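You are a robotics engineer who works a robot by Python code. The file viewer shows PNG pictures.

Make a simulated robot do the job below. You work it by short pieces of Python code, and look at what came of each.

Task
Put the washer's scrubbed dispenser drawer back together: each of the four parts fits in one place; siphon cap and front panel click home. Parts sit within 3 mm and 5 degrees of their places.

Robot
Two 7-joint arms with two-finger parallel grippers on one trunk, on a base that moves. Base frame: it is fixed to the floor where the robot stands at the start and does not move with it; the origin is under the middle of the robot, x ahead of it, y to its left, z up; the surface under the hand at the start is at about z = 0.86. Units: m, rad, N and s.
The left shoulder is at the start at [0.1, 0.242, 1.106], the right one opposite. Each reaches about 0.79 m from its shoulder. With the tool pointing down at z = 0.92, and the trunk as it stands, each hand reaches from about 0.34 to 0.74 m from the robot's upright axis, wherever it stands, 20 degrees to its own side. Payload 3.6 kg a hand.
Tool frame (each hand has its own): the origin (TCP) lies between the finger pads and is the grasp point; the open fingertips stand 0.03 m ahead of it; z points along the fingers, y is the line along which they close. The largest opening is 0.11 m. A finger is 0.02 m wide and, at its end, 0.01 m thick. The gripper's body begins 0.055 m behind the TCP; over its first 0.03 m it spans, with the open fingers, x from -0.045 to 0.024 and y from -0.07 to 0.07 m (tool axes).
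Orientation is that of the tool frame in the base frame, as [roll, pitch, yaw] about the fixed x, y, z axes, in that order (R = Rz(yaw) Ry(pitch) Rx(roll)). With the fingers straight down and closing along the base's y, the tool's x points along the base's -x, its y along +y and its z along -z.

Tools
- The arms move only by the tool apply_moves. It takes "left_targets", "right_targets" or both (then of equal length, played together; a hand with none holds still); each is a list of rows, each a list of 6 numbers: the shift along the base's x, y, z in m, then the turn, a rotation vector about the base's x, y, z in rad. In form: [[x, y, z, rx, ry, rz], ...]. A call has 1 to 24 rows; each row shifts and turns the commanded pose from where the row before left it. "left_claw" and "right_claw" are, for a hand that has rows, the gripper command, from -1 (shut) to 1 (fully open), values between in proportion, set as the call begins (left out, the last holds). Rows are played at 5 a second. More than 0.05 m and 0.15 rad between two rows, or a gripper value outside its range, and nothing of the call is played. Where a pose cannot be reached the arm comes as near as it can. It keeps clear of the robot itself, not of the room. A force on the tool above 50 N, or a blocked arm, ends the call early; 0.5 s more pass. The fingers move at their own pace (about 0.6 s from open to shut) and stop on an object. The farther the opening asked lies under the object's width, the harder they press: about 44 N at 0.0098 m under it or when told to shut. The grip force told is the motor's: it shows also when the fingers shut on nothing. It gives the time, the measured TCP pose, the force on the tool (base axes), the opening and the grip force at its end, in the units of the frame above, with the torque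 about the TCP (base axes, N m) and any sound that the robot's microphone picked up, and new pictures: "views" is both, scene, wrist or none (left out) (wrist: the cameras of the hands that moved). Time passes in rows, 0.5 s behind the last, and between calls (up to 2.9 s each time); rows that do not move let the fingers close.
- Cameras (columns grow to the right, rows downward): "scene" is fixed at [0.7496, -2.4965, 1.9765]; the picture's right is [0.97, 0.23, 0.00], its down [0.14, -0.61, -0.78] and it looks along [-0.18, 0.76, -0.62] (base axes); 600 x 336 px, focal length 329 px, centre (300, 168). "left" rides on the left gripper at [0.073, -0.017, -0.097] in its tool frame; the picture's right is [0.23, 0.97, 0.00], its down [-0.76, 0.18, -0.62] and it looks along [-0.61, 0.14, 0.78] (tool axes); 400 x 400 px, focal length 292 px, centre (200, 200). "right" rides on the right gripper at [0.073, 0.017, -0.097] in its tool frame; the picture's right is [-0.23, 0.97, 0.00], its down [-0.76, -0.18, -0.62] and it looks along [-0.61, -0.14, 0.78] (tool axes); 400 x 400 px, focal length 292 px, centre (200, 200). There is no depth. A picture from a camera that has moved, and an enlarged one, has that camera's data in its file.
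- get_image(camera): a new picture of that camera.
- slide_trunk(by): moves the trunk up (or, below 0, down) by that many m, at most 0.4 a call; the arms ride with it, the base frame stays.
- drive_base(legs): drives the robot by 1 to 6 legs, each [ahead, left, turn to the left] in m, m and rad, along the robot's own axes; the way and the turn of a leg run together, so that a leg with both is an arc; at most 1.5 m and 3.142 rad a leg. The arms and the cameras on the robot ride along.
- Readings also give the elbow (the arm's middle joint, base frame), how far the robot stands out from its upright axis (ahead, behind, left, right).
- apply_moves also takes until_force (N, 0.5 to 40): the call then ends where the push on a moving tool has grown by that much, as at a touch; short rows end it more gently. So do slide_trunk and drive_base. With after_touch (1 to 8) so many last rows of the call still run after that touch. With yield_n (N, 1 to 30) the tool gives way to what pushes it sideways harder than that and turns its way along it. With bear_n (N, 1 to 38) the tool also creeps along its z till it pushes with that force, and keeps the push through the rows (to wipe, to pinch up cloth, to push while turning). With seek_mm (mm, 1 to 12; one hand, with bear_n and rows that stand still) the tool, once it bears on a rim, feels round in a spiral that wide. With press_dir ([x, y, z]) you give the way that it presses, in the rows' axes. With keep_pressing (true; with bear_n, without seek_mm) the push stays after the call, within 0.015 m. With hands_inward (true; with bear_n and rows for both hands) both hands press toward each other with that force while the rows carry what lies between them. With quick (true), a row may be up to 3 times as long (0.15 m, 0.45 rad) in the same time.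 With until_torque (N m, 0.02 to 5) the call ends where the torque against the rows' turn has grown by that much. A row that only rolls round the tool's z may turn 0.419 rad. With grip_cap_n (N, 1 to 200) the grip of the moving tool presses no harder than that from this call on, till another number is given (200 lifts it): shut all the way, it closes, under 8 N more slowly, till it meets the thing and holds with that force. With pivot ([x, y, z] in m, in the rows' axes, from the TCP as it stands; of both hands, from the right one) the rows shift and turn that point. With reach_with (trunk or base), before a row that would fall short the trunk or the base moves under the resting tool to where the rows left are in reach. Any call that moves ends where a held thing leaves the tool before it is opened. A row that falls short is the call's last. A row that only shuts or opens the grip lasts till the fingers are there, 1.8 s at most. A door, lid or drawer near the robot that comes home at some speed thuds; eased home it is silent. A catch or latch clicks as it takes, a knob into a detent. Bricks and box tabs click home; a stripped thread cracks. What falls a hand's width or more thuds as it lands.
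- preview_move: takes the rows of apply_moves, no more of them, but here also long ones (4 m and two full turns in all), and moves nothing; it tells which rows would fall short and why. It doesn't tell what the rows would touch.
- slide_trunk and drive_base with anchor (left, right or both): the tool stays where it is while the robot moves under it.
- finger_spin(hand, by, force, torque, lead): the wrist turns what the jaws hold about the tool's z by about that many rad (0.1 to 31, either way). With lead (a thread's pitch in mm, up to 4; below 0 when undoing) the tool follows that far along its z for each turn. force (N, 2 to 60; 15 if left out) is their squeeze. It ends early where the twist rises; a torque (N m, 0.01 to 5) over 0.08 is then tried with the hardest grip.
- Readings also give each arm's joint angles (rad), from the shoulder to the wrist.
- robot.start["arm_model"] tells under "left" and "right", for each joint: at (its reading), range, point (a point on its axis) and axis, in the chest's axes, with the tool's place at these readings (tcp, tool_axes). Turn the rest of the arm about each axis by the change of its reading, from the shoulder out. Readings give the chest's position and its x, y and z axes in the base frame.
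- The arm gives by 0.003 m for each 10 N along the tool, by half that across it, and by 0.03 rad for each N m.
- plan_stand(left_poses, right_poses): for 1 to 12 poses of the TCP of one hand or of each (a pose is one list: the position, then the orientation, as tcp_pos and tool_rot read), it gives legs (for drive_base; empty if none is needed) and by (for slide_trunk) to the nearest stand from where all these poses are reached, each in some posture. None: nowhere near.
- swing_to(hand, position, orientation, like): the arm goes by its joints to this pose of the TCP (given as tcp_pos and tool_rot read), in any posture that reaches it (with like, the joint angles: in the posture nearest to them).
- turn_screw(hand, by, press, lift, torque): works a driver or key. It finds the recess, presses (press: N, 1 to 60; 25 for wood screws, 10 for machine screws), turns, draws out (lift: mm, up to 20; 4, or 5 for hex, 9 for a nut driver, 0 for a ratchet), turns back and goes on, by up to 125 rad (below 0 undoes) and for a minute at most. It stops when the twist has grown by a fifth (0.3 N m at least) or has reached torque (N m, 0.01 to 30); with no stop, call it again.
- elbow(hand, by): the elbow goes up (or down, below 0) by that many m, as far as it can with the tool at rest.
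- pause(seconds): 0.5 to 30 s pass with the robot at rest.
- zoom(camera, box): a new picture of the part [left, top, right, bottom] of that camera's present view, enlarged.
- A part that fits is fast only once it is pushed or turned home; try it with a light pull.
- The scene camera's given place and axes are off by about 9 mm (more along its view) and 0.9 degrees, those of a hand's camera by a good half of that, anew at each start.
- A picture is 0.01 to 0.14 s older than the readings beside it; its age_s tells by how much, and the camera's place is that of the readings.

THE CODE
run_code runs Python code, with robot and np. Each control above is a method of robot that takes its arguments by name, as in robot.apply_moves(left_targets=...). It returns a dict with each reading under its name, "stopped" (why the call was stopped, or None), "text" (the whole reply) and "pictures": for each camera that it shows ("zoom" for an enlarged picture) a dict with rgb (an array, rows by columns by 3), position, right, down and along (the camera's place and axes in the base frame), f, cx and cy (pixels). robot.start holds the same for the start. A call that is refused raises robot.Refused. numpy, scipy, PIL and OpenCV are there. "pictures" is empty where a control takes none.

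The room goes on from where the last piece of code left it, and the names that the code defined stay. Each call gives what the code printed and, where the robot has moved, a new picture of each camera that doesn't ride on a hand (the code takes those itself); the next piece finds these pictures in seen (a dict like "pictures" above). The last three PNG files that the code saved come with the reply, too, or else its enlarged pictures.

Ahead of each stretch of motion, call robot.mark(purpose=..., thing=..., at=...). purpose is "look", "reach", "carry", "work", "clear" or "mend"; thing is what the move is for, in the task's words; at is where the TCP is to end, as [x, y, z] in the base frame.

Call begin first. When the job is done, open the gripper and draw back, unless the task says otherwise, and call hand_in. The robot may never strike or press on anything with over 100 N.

Request:
begin()

```text
The code runs in /workdir/runs/start0.
time: 0.0
left_tcp_pos: [0.3187, 0.1436, 1.1685]
left_tool_rot: [3.141, -0.002, -3.14]
left_contact_force: [0.6, -0.7, -1.2]
left_moment: [-0.01, -0.03, -0.04]
left_gripper_width: 0.1101
left_finger_force: 0.1
left_joint angles: [2.34, 0.661, -1.208, 2.11, -1.721, 2.405, -2.396]
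left_elbow: [0.3197, 0.4116, 1.2522]
right_tcp_pos: [0.3913, -0.1285, 1.1142]
right_tool_rot: [-3.141, 0.0, 3.141]
right_contact_force: [0.0, -0.7, 0.2]
right_moment: [-0.02, 0.0, 0.01]
right_gripper_width: 0.11
right_finger_force: 0.1
right_joint angles: [2.423, 0.641, -1.6, 2.016, -1.653, 2.044, -2.431]
right_elbow: [0.3153, -0.4039, 1.2617]
trunk travel left (down, up): [-0.224, 0.539]
robot x, y, heading: [-0.0007, 0.0024, 0.001]
stands out: [0.45, 0.276, 0.482, 0.465]
chest position: [0.0807, 0.0006, 1.111]
chest axes: [[0.9744, 0.0, -0.2247], [0.0, 1.0, 0.0], [0.2247, 0.0, 0.9744]]
at 0 s; pictures: scene
```

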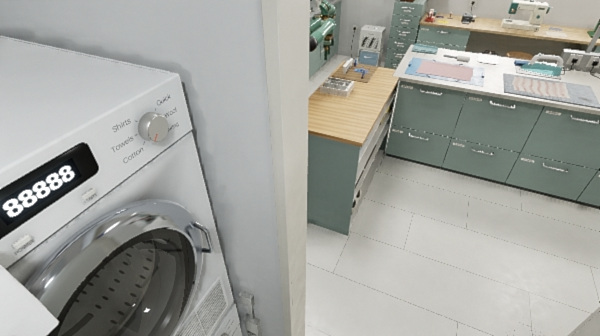

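```python
from PIL import Image
import cv2
def save(p,name,scale=1):
    im=Image.fromarray(np.asarray(p['rgb']).astype('uint8'))
    if scale!=1: im=im.resize((int(im.width*scale),int(im.height*scale)),Image.LANCZOS)
    im.save(name)
L=robot.get_image(camera='left'); R=robot.get_image(camera='right')
print(L['text']); print(L['pictures'].keys())
pl=L['pictures']['left']; pr=R['pictures']['right']
print({k:v for k,v in pl.items() if k!='rgb'})
print({k:v for k,v in pr.items() if k!='rgb'})
save(pl,'l.png',2); save(pr,'r.png',2)
z=robot.zoom(camera='scene',box=[300,30,400,130])['pictures']['zoom']; save(z,'z.png'); print(z['rgb'].shape)
print(robot.start.keys()); print(robot.start['arm_model'])
```

```text
taken
dict_keys(['left'])
{'position': array([0.2452, 0.1257, 1.2657]), 'right': array([-0.2303,  0.9731,  0.002 ]), 'down': array([0.7624, 0.1792, 0.6218]), 'along': array([ 0.6047,  0.1447, -0.7832]), 'f': 292.3, 'cx': 200.0, 'cy': 200.0, 'age_s': 0.078}
{'position': array([ 0.32  , -0.1115,  1.2112]), 'right': array([2.276e-01, 9.737e-01, 1.000e-04]), 'down': array([ 0.7613, -0.1781,  0.6234]), 'along': array([ 0.607 , -0.1418, -0.7819]), 'f': 292.3, 'cx': 200.0, 'cy': 200.0, 'age_s': 0.1}
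(336, 600, 3)
dict_keys(['stopped', 'text', 'time', 'left_tcp_pos', 'left_tool_rot', 'left_contact_force', 'left_moment', 'left_gripper_width', 'left_finger_force', 'left_joint angles', 'left_elbow', 'right_tcp_pos', 'right_tool_rot', 'right_contact_force', 'right_moment', 'right_gripper_width', 'right_finger_force', 'right_joint angles', 'right_elbow', 'trunk travel left (down, up)', 'robot x, y, heading', 'stands out', 'chest position', 'chest axes', 'pictures', 'arm_model'])
{'left': {'at': [2.34101, 0.66096, -1.20847, 2.10975, -1.72072, 2.40576, -2.39599], 'range': [[-1.15192, 2.96706], [-0.40143, 2.56563], [-2.56563, 2.56563], [0.03491, 2.51327], [-2.86234, 2.86234], [-2.86234, 2.86234], [-3.00197, 3.00197]], 'point': [[0.0193, 0.1737, 0.0002], [0.0193, 0.2417, 0.0002], [0.0723, 0.2992, 0.0516], [0.2008, 0.4117, 0.1908], [0.2037, 0.3286, 0.2401], [0.1745, 0.1428, 0.2948], [0.1869, 0.1428, 0.2412]], 'axis': [[0.0, -1.0, 0.0], [-0.6967, 0.0, 0.7174], [-0.5663, -0.6138, -0.55], [0.8075, -0.2798, -0.5193], [0.1492, 0.9486, -0.2791], [0.4588, 0.6373, 0.6192], [-0.2246, -0.0002, 0.9745]], 'slides': [False, False, False, False, False, False, False], 'tcp': [0.2172, 0.1428, 0.1096], 'tool_axes': [[-0.9745, -0.0021, -0.2246], [-0.0021, 1.0, -0.0002], [0.2246, 0.0002, -0.9745]]}, 'right': {'at': [2.42287, 0.64071, -1.60134, 2.01638, -1.65352, 2.04343, -2.43107], 'range': [[-1.15192, 2.96706], [-0.40143, 2.56563], [-2.56563, 2.56563], [0.03491, 2.51327], [-2.86234, 2.86234], [-2.86234, 2.86234], [-3.00197, 3.00197]], 'point': [[0.0193, -0.1737, 0.0002], [0.0193, -0.2417, 0.0002], [0.0687, -0.2977, 0.0567], [0.196, -0.4049, 0.201], [0.2288, -0.3201, 0.2341], [0.2578, -0.1281, 0.2591], [0.2702, -0.1281, 0.2055]], 'axis': [[0.0, -1.0, 0.0], [0.753, 0.0, -0.658], [0.5275, -0.5978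, 0.6036], [-0.7406, 0.0244, 0.6714], [0.1482, 0.9807, 0.1277], [-0.4385, 0.6563, -0.6141], [0.2242, 0.0, -0.9745]], 'slides': [False, False, False, False, False, False, False], 'tcp': [0.3004, -0.1281, 0.0739], 'tool_axes': [[-0.9745, -0.0003, -0.2242], [-0.0003, 1.0, 0.0], [0.2242, 0.0, -0.9745]]}}
at 0 s; pictures: l.png, r.png, z.png
```

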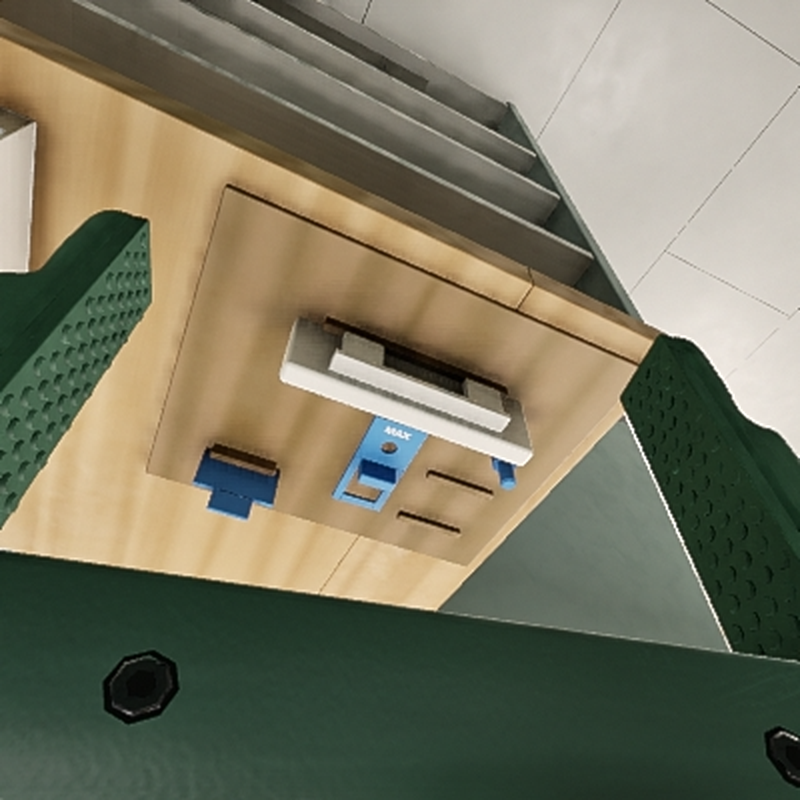

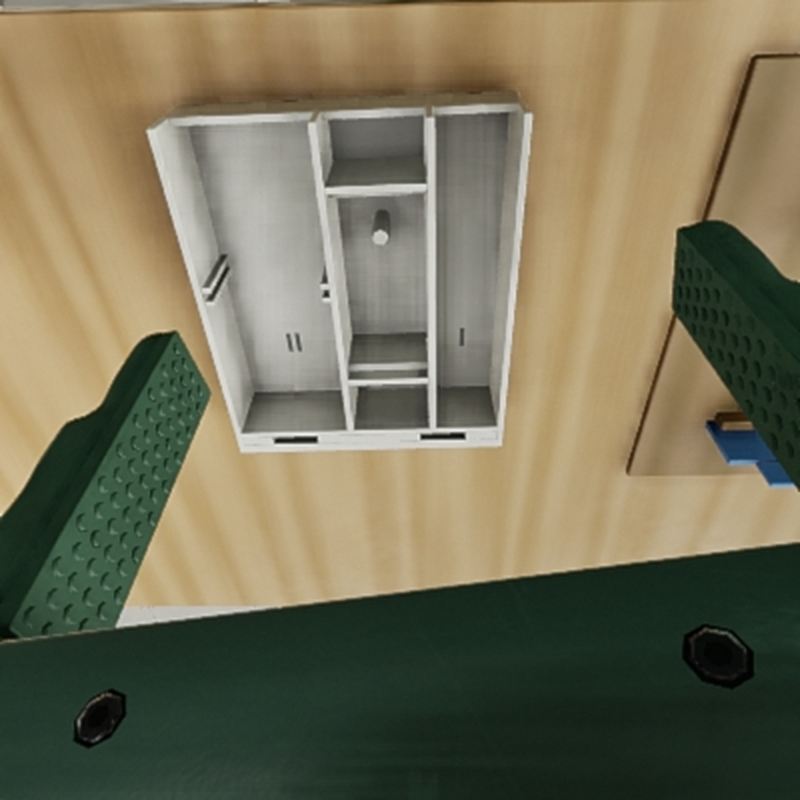

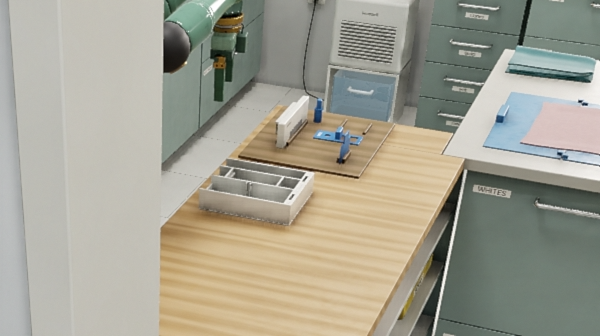

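```python
def zoom(cam,box,name,scale=2):
    z=robot.zoom(camera=cam,box=box)['pictures']['zoom']; save(z,name,scale); return z
z1=zoom('left',[130,140,280,290],'z1.png',2.5)
z2=zoom('right',[60,30,280,250],'z2.png',2.5)
z3=zoom('scene',[315,48,385,100],'z3.png',2)
for z in (z1,z2,z3): print({k:v for k,v in z.items() if k!='rgb'}, z['rgb'].shape)
```

```text
{'position': array([0.2452, 0.1257, 1.2657]), 'right': array([-0.2303,  0.9731,  0.002 ]), 'down': array([0.7624, 0.1792, 0.6218]), 'along': array([ 0.6047,  0.1447, -0.7832]), 'f': 779.3, 'cx': 186.7, 'cy': 160.0, 'age_s': 0.078} (400, 400, 3)
{'position': array([ 0.32  , -0.1115,  1.2112]), 'right': array([2.276e-01, 9.737e-01, 1.000e-04]), 'down': array([ 0.7613, -0.1781,  0.6234]), 'along': array([ 0.607 , -0.1418, -0.7819]), 'f': 531.4, 'cx': 254.5, 'cy': 309.1, 'age_s': 0.1} (400, 400, 3)
{'position': array([ 0.7496, -2.4965,  1.9765]), 'right': array([0.9739, 0.2271, 0.    ]), 'down': array([ 0.1414, -0.6064, -0.7825]), 'along': array([-0.1777,  0.762 , -0.6227]), 'f': 2124.7, 'cx': -23.1, 'cy': 775.4, 'age_s': 0.085} (336, 600, 3)
at 0 s; pictures: z1.png, z2.png, z3.png
```

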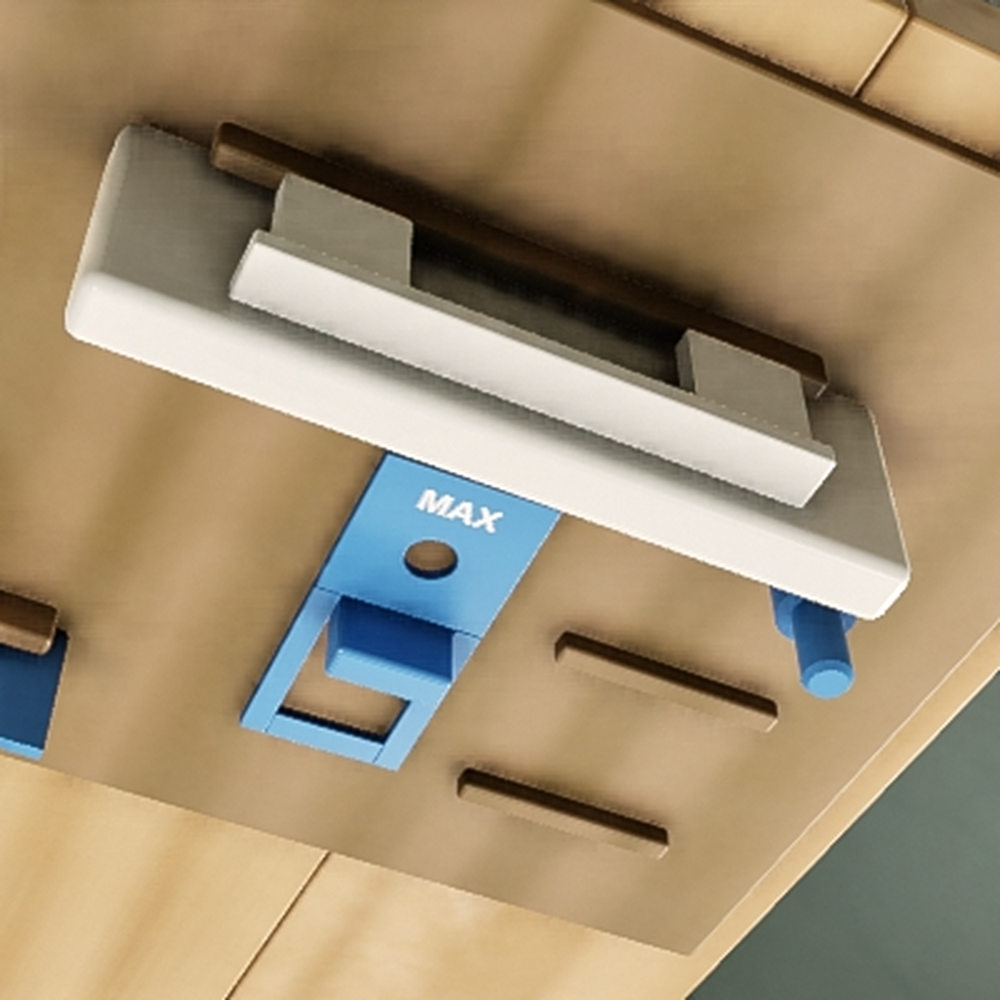

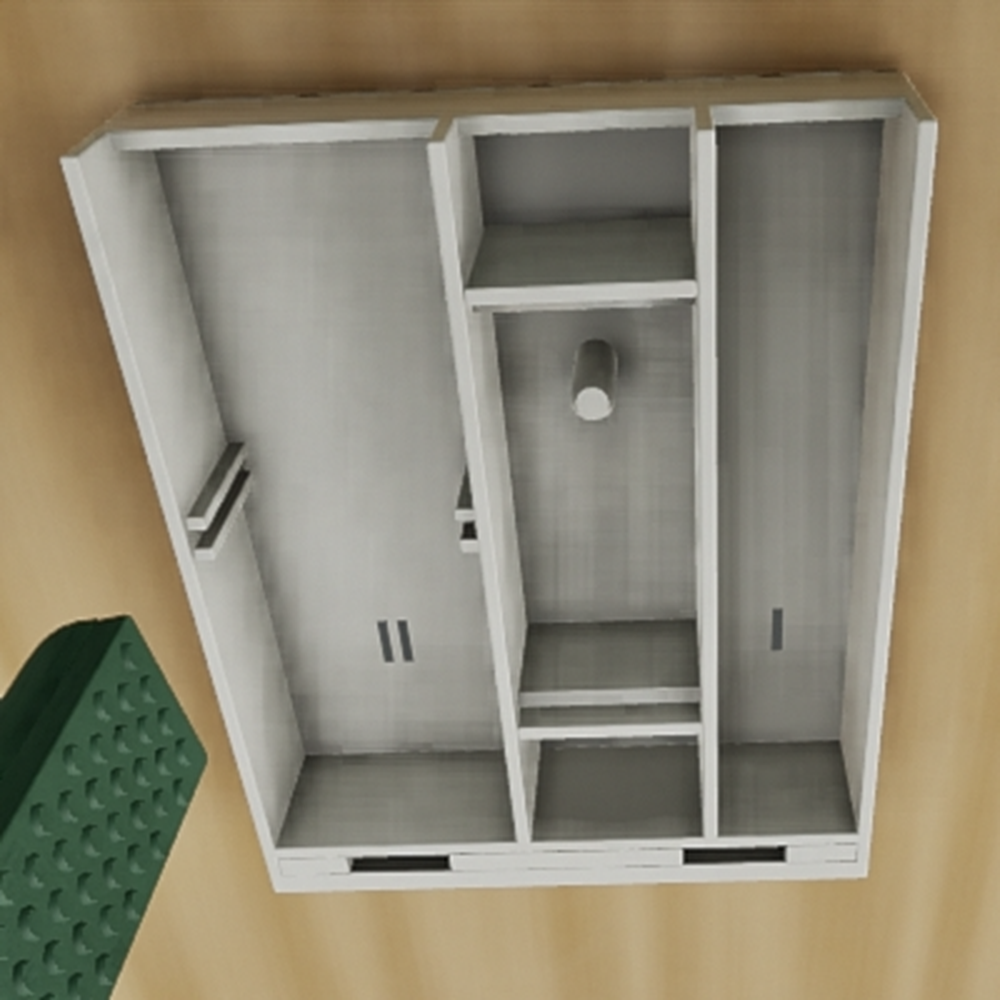

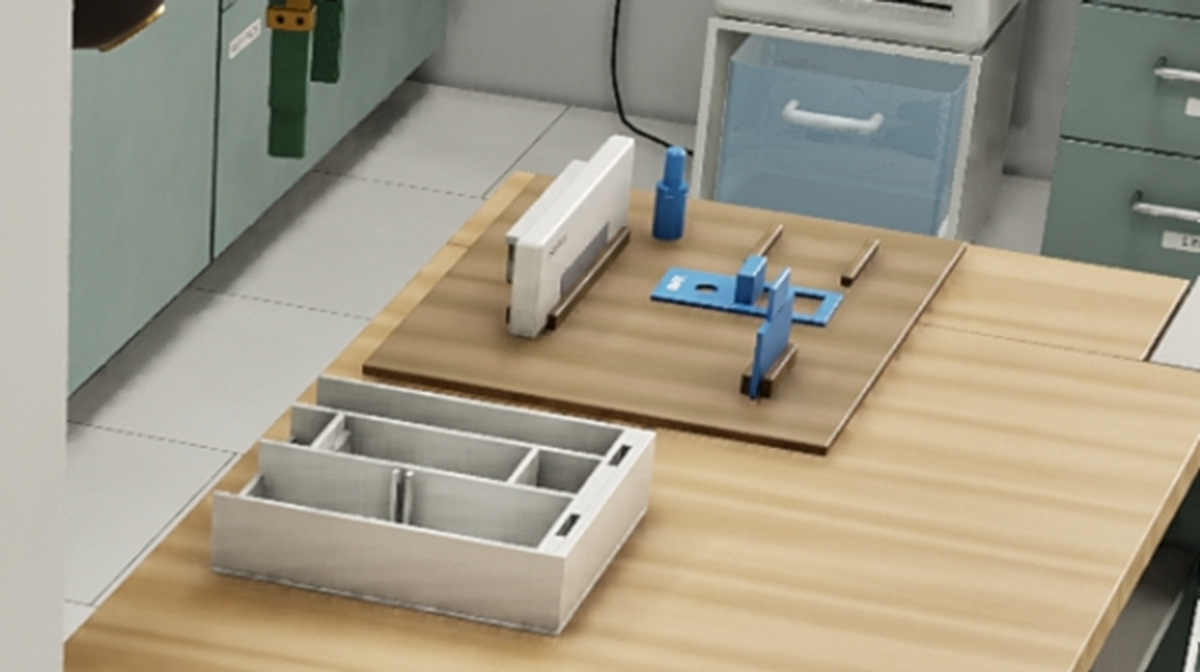

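```python
from scipy.spatial.transform import Rotation as Rot
import pickle, time
def mosaic(cam,box,tile=80):
    # box in native px, multiples; returns dict w/ hi-res picture (5x)
    x0,y0,x1,y1=box
    s=400/tile
    nx=int(np.ceil((x1-x0)/tile)); ny=int(np.ceil((y1-y0)/tile))
    x0=min(x0,400-nx*tile); y0=min(y0,400-ny*tile)
    img=np.zeros((ny*400,nx*400,3),'uint8'); first=None
    for j in range(ny):
        for i in range(nx):
            z=robot.zoom(camera=cam,box=[x0+i*tile,y0+j*tile,x0+(i+1)*tile,y0+(j+1)*tile])['pictures']['zoom']
            if first is None: first=z
            img[j*400:(j+1)*400,i*400:(i+1)*400]=z['rgb']
    d={k:v for k,v in first.items() if k!='rgb'}; d['rgb']=img; d['cam']=cam; d['x0']=x0; d['y0']=y0; d['s']=s
    return d
t=time.time()
V={}
V['L0']=mosaic('left',[0,0,400,400]); V['R0']=mosaic('right',[0,0,400,400])
print(time.time()-t)
for k in V: print({a:b for a,b in V[k].items() if a!='rgb'})
st=robot.start
V['L0']['tcp']=np.array(st['left_tcp_pos']);V['L0']['rot']=np.array(st['left_tool_rot'])
V['R0']['tcp']=np.array(st['right_tcp_pos']);V['R0']['rot']=np.array(st['right_tool_rot'])
print(st['left_tcp_pos'],st['left_tool_rot'])
def crop(v,box,name,scale=1,grid=50,pts=None):
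    x0,y0,x1,y1=[int(b) for b in box]
    H,W=v['rgb'].shape[:2]; x0=max(x0,0);y0=max(y0,0);x1=min(x1,W);y1=min(y1,H)
    im=cv2.resize(np.ascontiguousarray(v['rgb'][y0:y1,x0:x1]),None,fx=scale,fy=scale,interpolation=cv2.INTER_CUBIC)
    if grid:
        for x in range((x0//grid+1)*grid,x1,grid):
            X=int((x-x0)*scale); cv2.line(im,(X,0),(X,8),(255,0,0),1); cv2.putText(im,str(x),(X-14,20),0,0.4,(255,0,0),1)
        for y in range((y0//grid+1)*grid,y1,grid):
            Y=int((y-y0)*scale); cv2.line(im,(0,Y),(8,Y),(255,0,0),1); cv2.putText(im,str(y),(10,Y+4),0,0.4,(255,0,0),1)
    if pts is not None:
        for p in pts:
            cv2.drawMarker(im,(int(round((p[0]-x0)*scale-0.5)),int(round((p[1]-y0)*scale-0.5))),(255,0,0),cv2.MARKER_CROSS,9,1)
    Image.fromarray(im).save(name)
crop(V['L0'],[400,700,1400,1400],'a.png',1.3)
crop(V['R0'],[330,200,1380,1200],'b.png',1.2)
S1=robot.zoom(camera='scene',box=[320,50,420,106])['pictures']['zoom']; S1['cam']='scene'; V['S']=S1
print({a:b for a,b in S1.items() if a!='rgb'})
crop(S1,[0,0,400,336],'c.png',3,grid=20)
```

```text
21.251067876815796
{'position': array([0.2452, 0.1257, 1.2657]), 'right': array([-0.2303,  0.9731,  0.002 ]), 'down': array([0.7624, 0.1792, 0.6218]), 'along': array([ 0.6047,  0.1447, -0.7832]), 'f': 1461.3, 'cx': 1000.0, 'cy': 1000.0, 'age_s': 0.078, 'cam': 'left', 'x0': 0, 'y0': 0, 's': 5.0}
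{'position': array([ 0.32  , -0.1115,  1.2112]), 'right': array([2.276e-01, 9.737e-01, 1.000e-04]), 'down': array([ 0.7613, -0.1781,  0.6234]), 'along': array([ 0.607 , -0.1418, -0.7819]), 'f': 1461.3, 'cx': 1000.0, 'cy': 1000.0, 'age_s': 0.1, 'cam': 'right', 'x0': 0, 'y0': 0, 's': 5.0}
[0.3187, 0.1436, 1.1685] [3.141, -0.002, -3.14]
{'position': array([ 0.7496, -2.4965,  1.9765]), 'right': array([0.9739, 0.2271, 0.    ]), 'down': array([ 0.1414, -0.6064, -0.7825]), 'along': array([-0.1777,  0.762 , -0.6227]), 'f': 1972.9, 'cx': -120.0, 'cy': 708.0, 'age_s': 0.085, 'cam': 'scene'}
at 0 s; pictures: a.png, b.png, c.png
```

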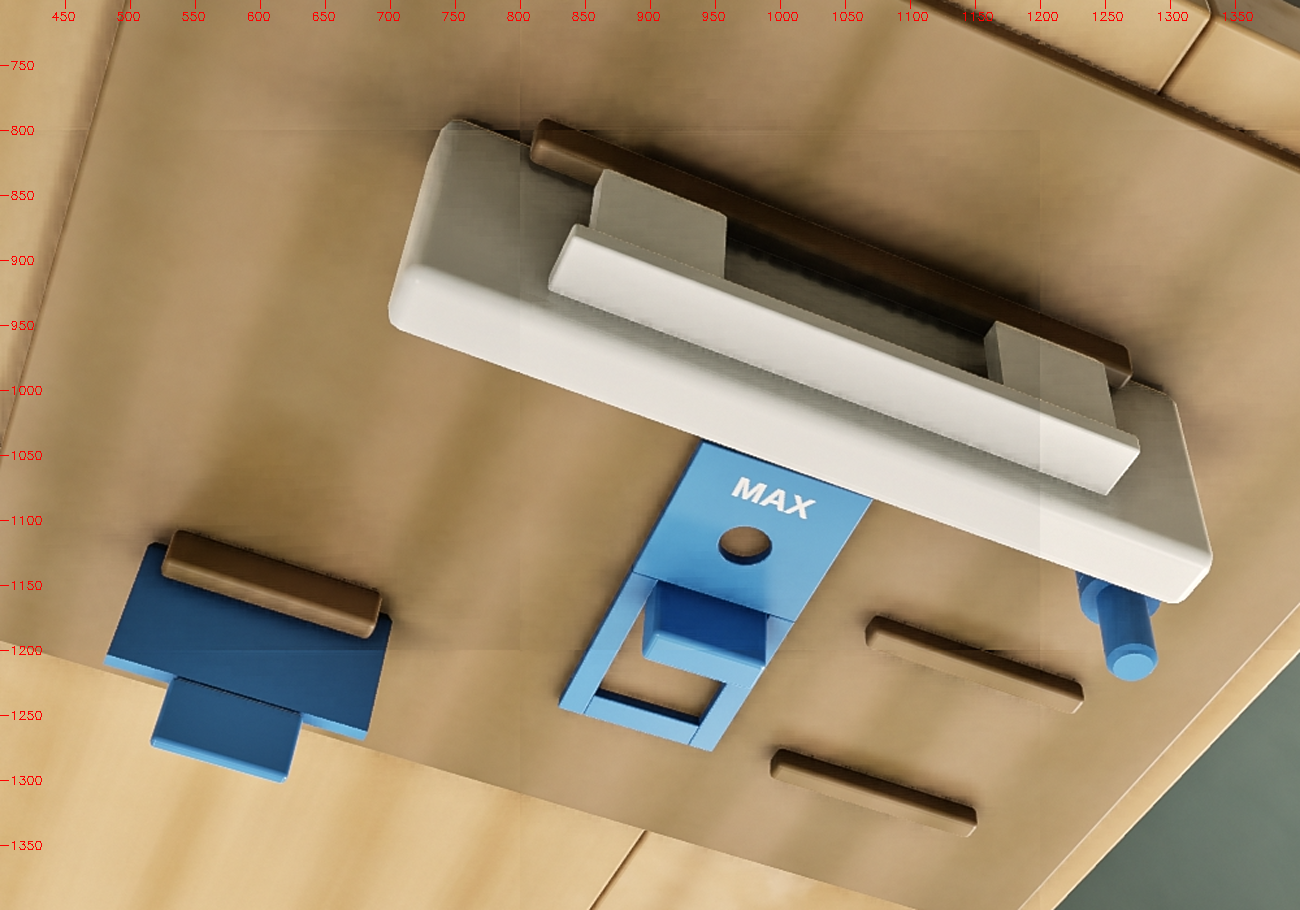

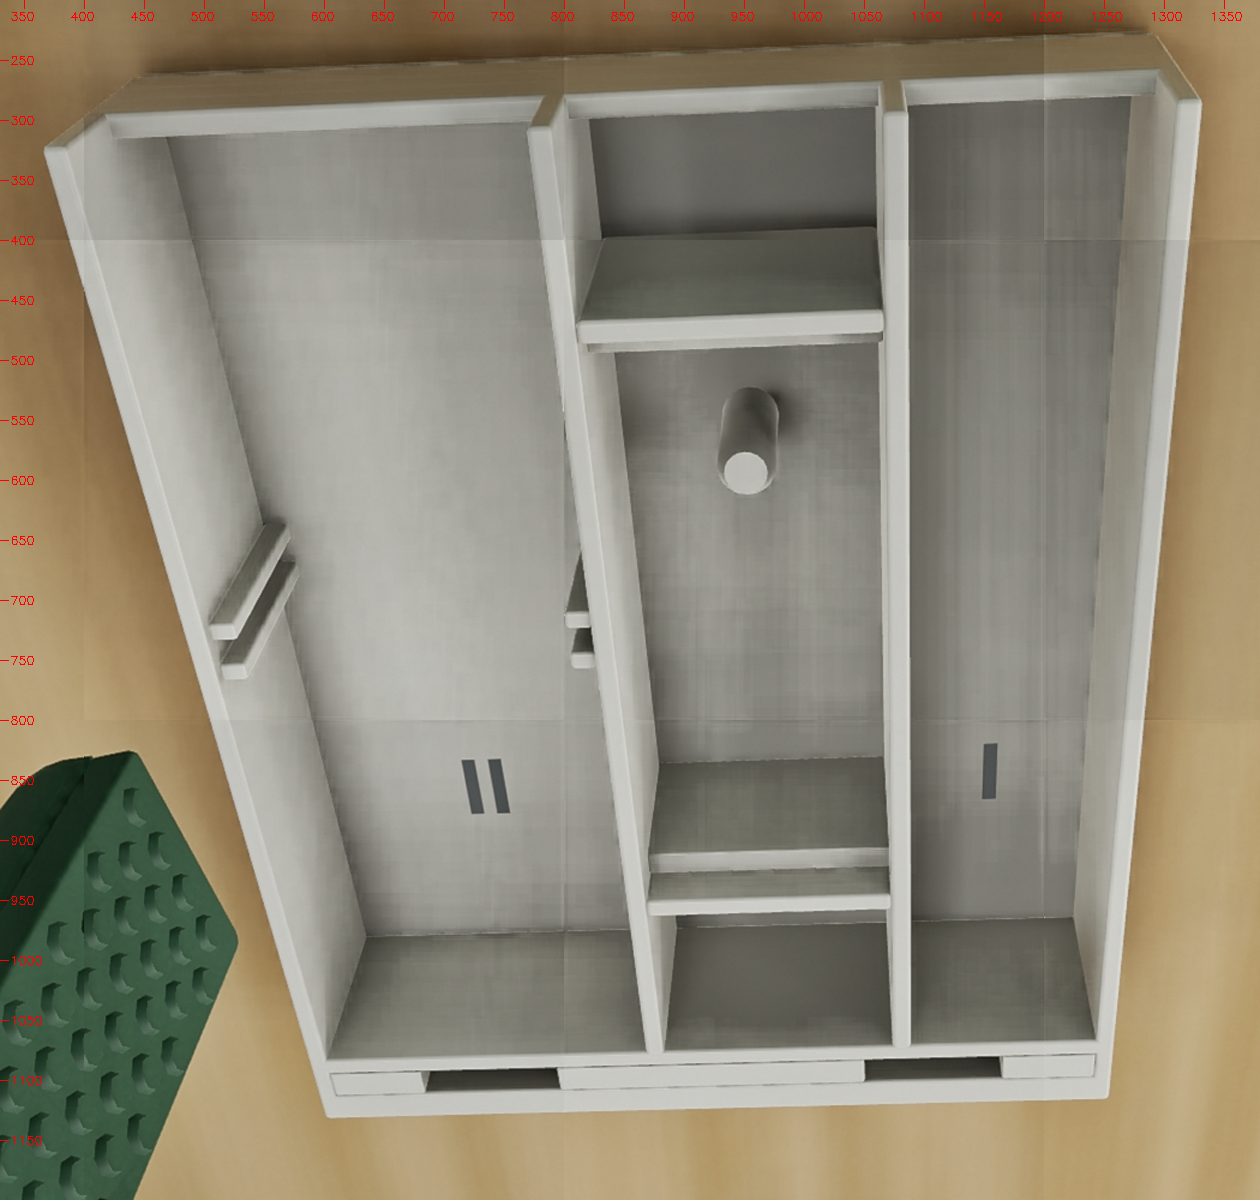

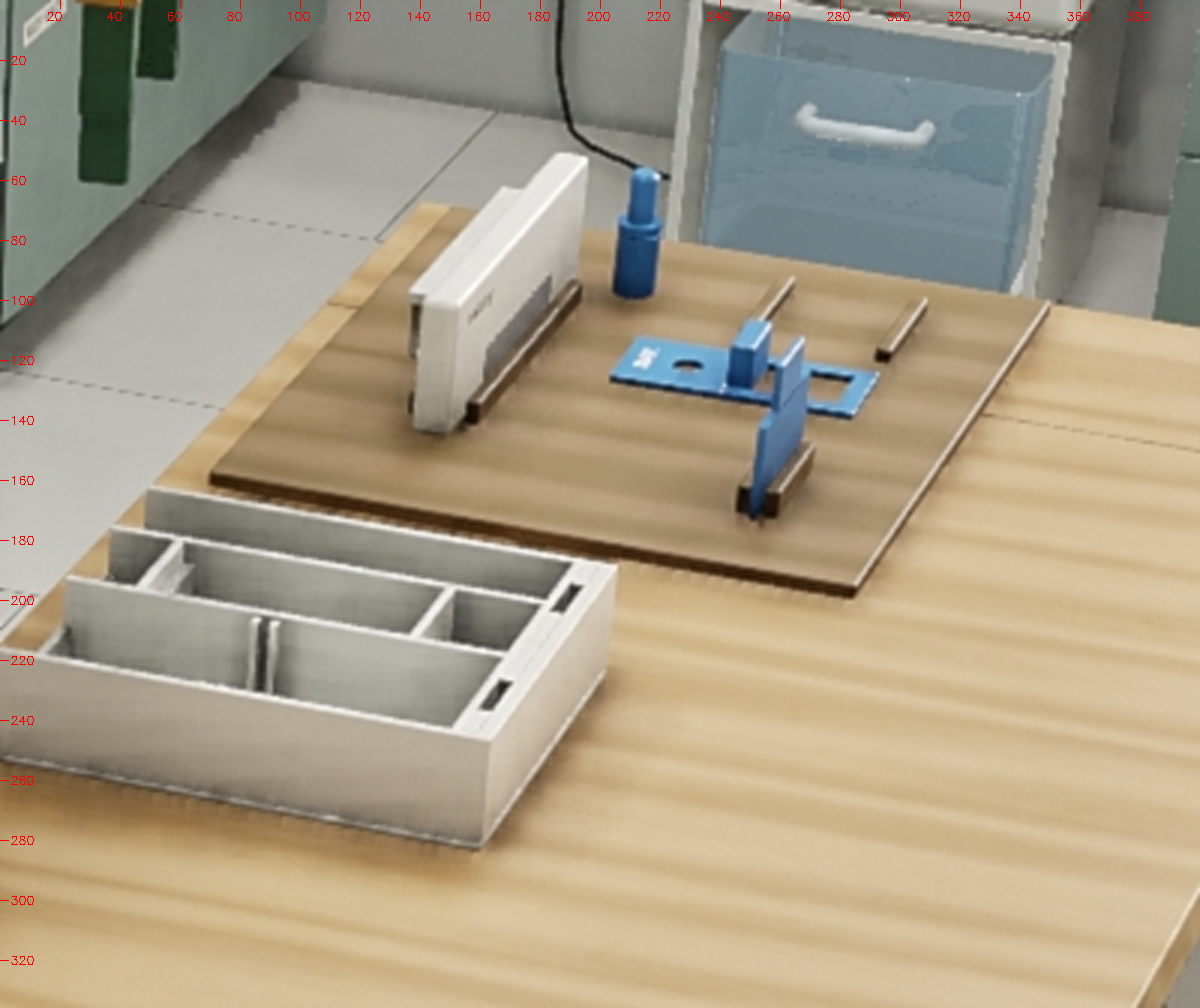

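```python
def ray(v,u):
    d=v['along']+v['right']*(u[0]-v['cx'])/v['f']+v['down']*(u[1]-v['cy'])/v['f']; return np.array(v['position']),d/np.linalg.norm(d)
def bp(v,u,z):
    o,d=ray(v,u); return o+d*(z-o[2])/d[2]
def proj(v,P):
    P=np.asarray(P,float)-v['position']; z=P@v['along']
    return np.stack([v['cx']+v['f']*(P@v['right'])/z, v['cy']+v['f']*(P@v['down'])/z],-1)
def tri(obs):
    A=np.zeros((3,3));b=np.zeros(3)
    for v,u in obs:
        o,d=ray(v,u);M=np.eye(3)-np.outer(d,d);A+=M;b+=M@o
    P=np.linalg.solve(A,b); return P,[np.round(proj(v,P)-u,1) for v,u in obs]
np.set_printoptions(precision=4,suppress=True,linewidth=160)
r=V['R0'];l=V['L0'];s=V['S']
B=lambda x,y:(330+x/1.2,200+y/1.2)
A=lambda x,y:(400+x/1.3,700+y/1.3)
for n,u in dict(nr=B(44,148),nl=B(1202,98),fl=B(1108,1098),fr=B(327,1117),pipe=B(746,472)).items(): print(n,bp(r,u,0.91))
for n,u in dict(nr=B(143,75),nl=B(1153,34)).items(): print(n,bp(r,u,0.86))
print('board', tri([(l,(568,465)),(r,(1882,145))]), tri([(l,(367,1177)),(r,(1572,1187))]))
print('drawer nl', tri([(l,(90,308)),(r,B(1202,98))]))
print('cap', tri([(l,A(1132,666)),(s,(646/3,173/3))]))
print('div', tri([(l,A(152,745)),(s,(782/3,368/3))]))
print('board', tri([(l,(568,465)),(s,(210/3,474/3))]), tri([(l,(367,1177)),(s,(856/3,587/3))]))
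crop(l,[0,0,2000,2000],'a.png',0.6,grid=100)
crop(r,[0,0,2000,2000],'b.png',0.6,grid=100)
```

```text
nr [ 0.3638 -0.2469  0.91  ]
nl [ 0.3987 -0.0654  0.91  ]
fl [ 0.6103 -0.1062  0.91  ]
fr [ 0.5744 -0.2868  0.91  ]
pipe [ 0.4422 -0.1507  0.91  ]
nr [ 0.3639 -0.2457  0.86  ]
nl [ 0.3991 -0.0653  0.86  ]
board (array([0.4014, 0.0464, 0.8785]), [array([ 1., 21.]), array([ -5.6, -28. ])]) (array([ 0.6797, -0.0124,  0.8861]), [array([-3.3, 13.7]), array([ -3.6, -16.4])])
drawer nl (array([ 0.3921, -0.0644,  0.8901]), [array([ 7.5, 52.3]), array([-16.1, -61. ])])
cap (array([0.5763, 0.2983, 0.945 ]), [array([ 8.6, 45.2]), array([-7.4,  8.3])])
div (array([0.6573, 0.0603, 0.9506]), [array([ 5. , 46.8]), array([-8.8,  8.9])])
board (array([0.4064, 0.0507, 0.8893]), [array([ 7.3, 57.8]), array([-10.1,   3.3])]) (array([ 0.7005, -0.0109,  0.8832]), [array([ 5. , 46.3]), array([-10.8,   9.3])])
at 0 s; pictures: a.png, b.png
```

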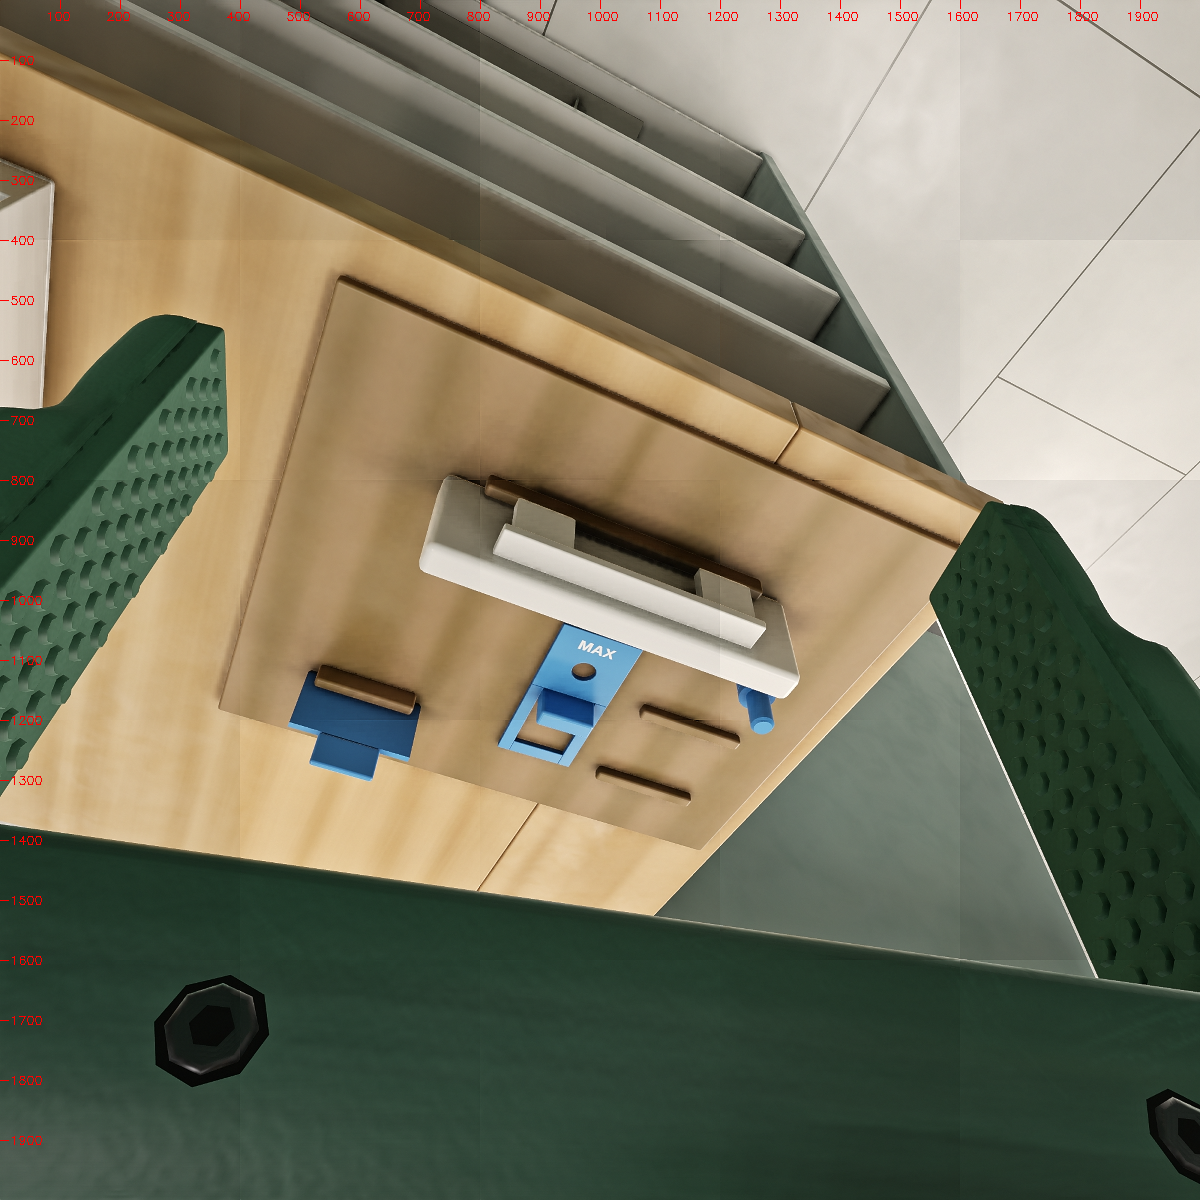

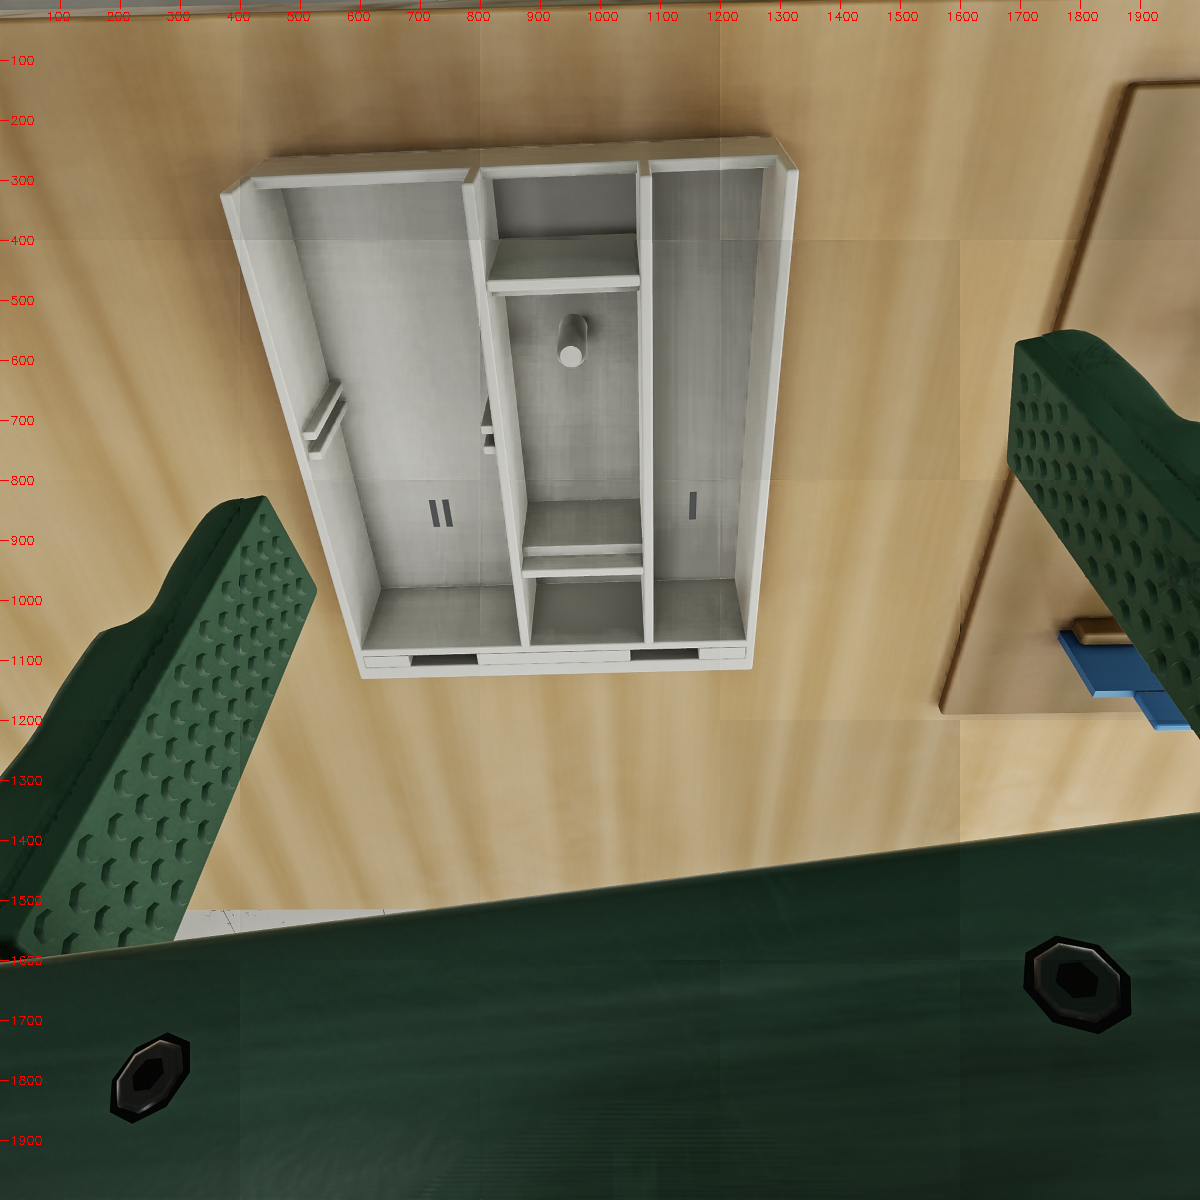

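```python
def Rm(rpy): return Rot.from_euler('xyz',rpy).as_matrix()
for v in (l,r):
    Rt=Rm(v['rot'])
    print('cam in tool',Rt.T@(v['position']-v['tcp']),Rt.T@v['right'],Rt.T@v['down'],Rt.T@v['along'])
    pts=[v['tcp']+Rt@np.array([x,y,0.03]) for y in(-.055,.055) for x in (.01,-.01)]
    v['fp']=proj(v,pts); print(v['fp'])
def multi(items,name,cols=2):
    ims=[]
    for it in items:
        crop(it[0],it[1],'/tmp/_t.png',it[2],grid=it[3] if len(it)>3 else 20,pts=it[4] if len(it)>4 else None); ims.append(np.array(Image.open('/tmp/_t.png')))
    h=max(i.shape[0] for i in ims); w=max(i.shape[1] for i in ims); rows=(len(ims)+cols-1)//cols
    o=np.zeros((rows*h,cols*w,3),'uint8')
    for k,i in enumerate(ims): o[k//cols*h:k//cols*h+i.shape[0],k%cols*w:k%cols*w+i.shape[1]]=i
    Image.fromarray(o).save(name)
def gam(v,g=0.55):
    d=dict(v); d['rgb']=(255*(v['rgb']/255.)**g).astype('uint8'); return d
multi([(gam(l),[0,500,500,1400],1.4,50,l['fp']),(gam(l),[1500,780,2000,1680],1.4,50,l['fp'])],'a.png')
multi([(gam(r),[50,780,550,1680],1.4,50,r['fp']),(gam(r),[1500,500,2000,1400],1.4,50,r['fp'])],'b.png')
```

```text
cam in tool [ 0.0737 -0.0177 -0.0971] [ 0.2288  0.9735 -0.001 ] [-0.7614  0.1784 -0.6232] [-0.6065  0.1433  0.7821]
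[[ 438.4646  589.0188]
 [ 439.3334  777.1207]
 [1552.2333  825.7907]
 [1468.8796  977.5438]]
cam in tool [ 0.0713  0.0169 -0.097 ] [-0.227   0.9738 -0.0007] [-0.7614 -0.178  -0.6233] [-0.6071 -0.141   0.782 ]
[[ 440.2314  803.9002]
 [ 524.8031  959.0074]
 [1567.4532  562.5612]
 [1565.6748  754.8992]]
at 0 s; pictures: a.png, _t.png, b.png
```

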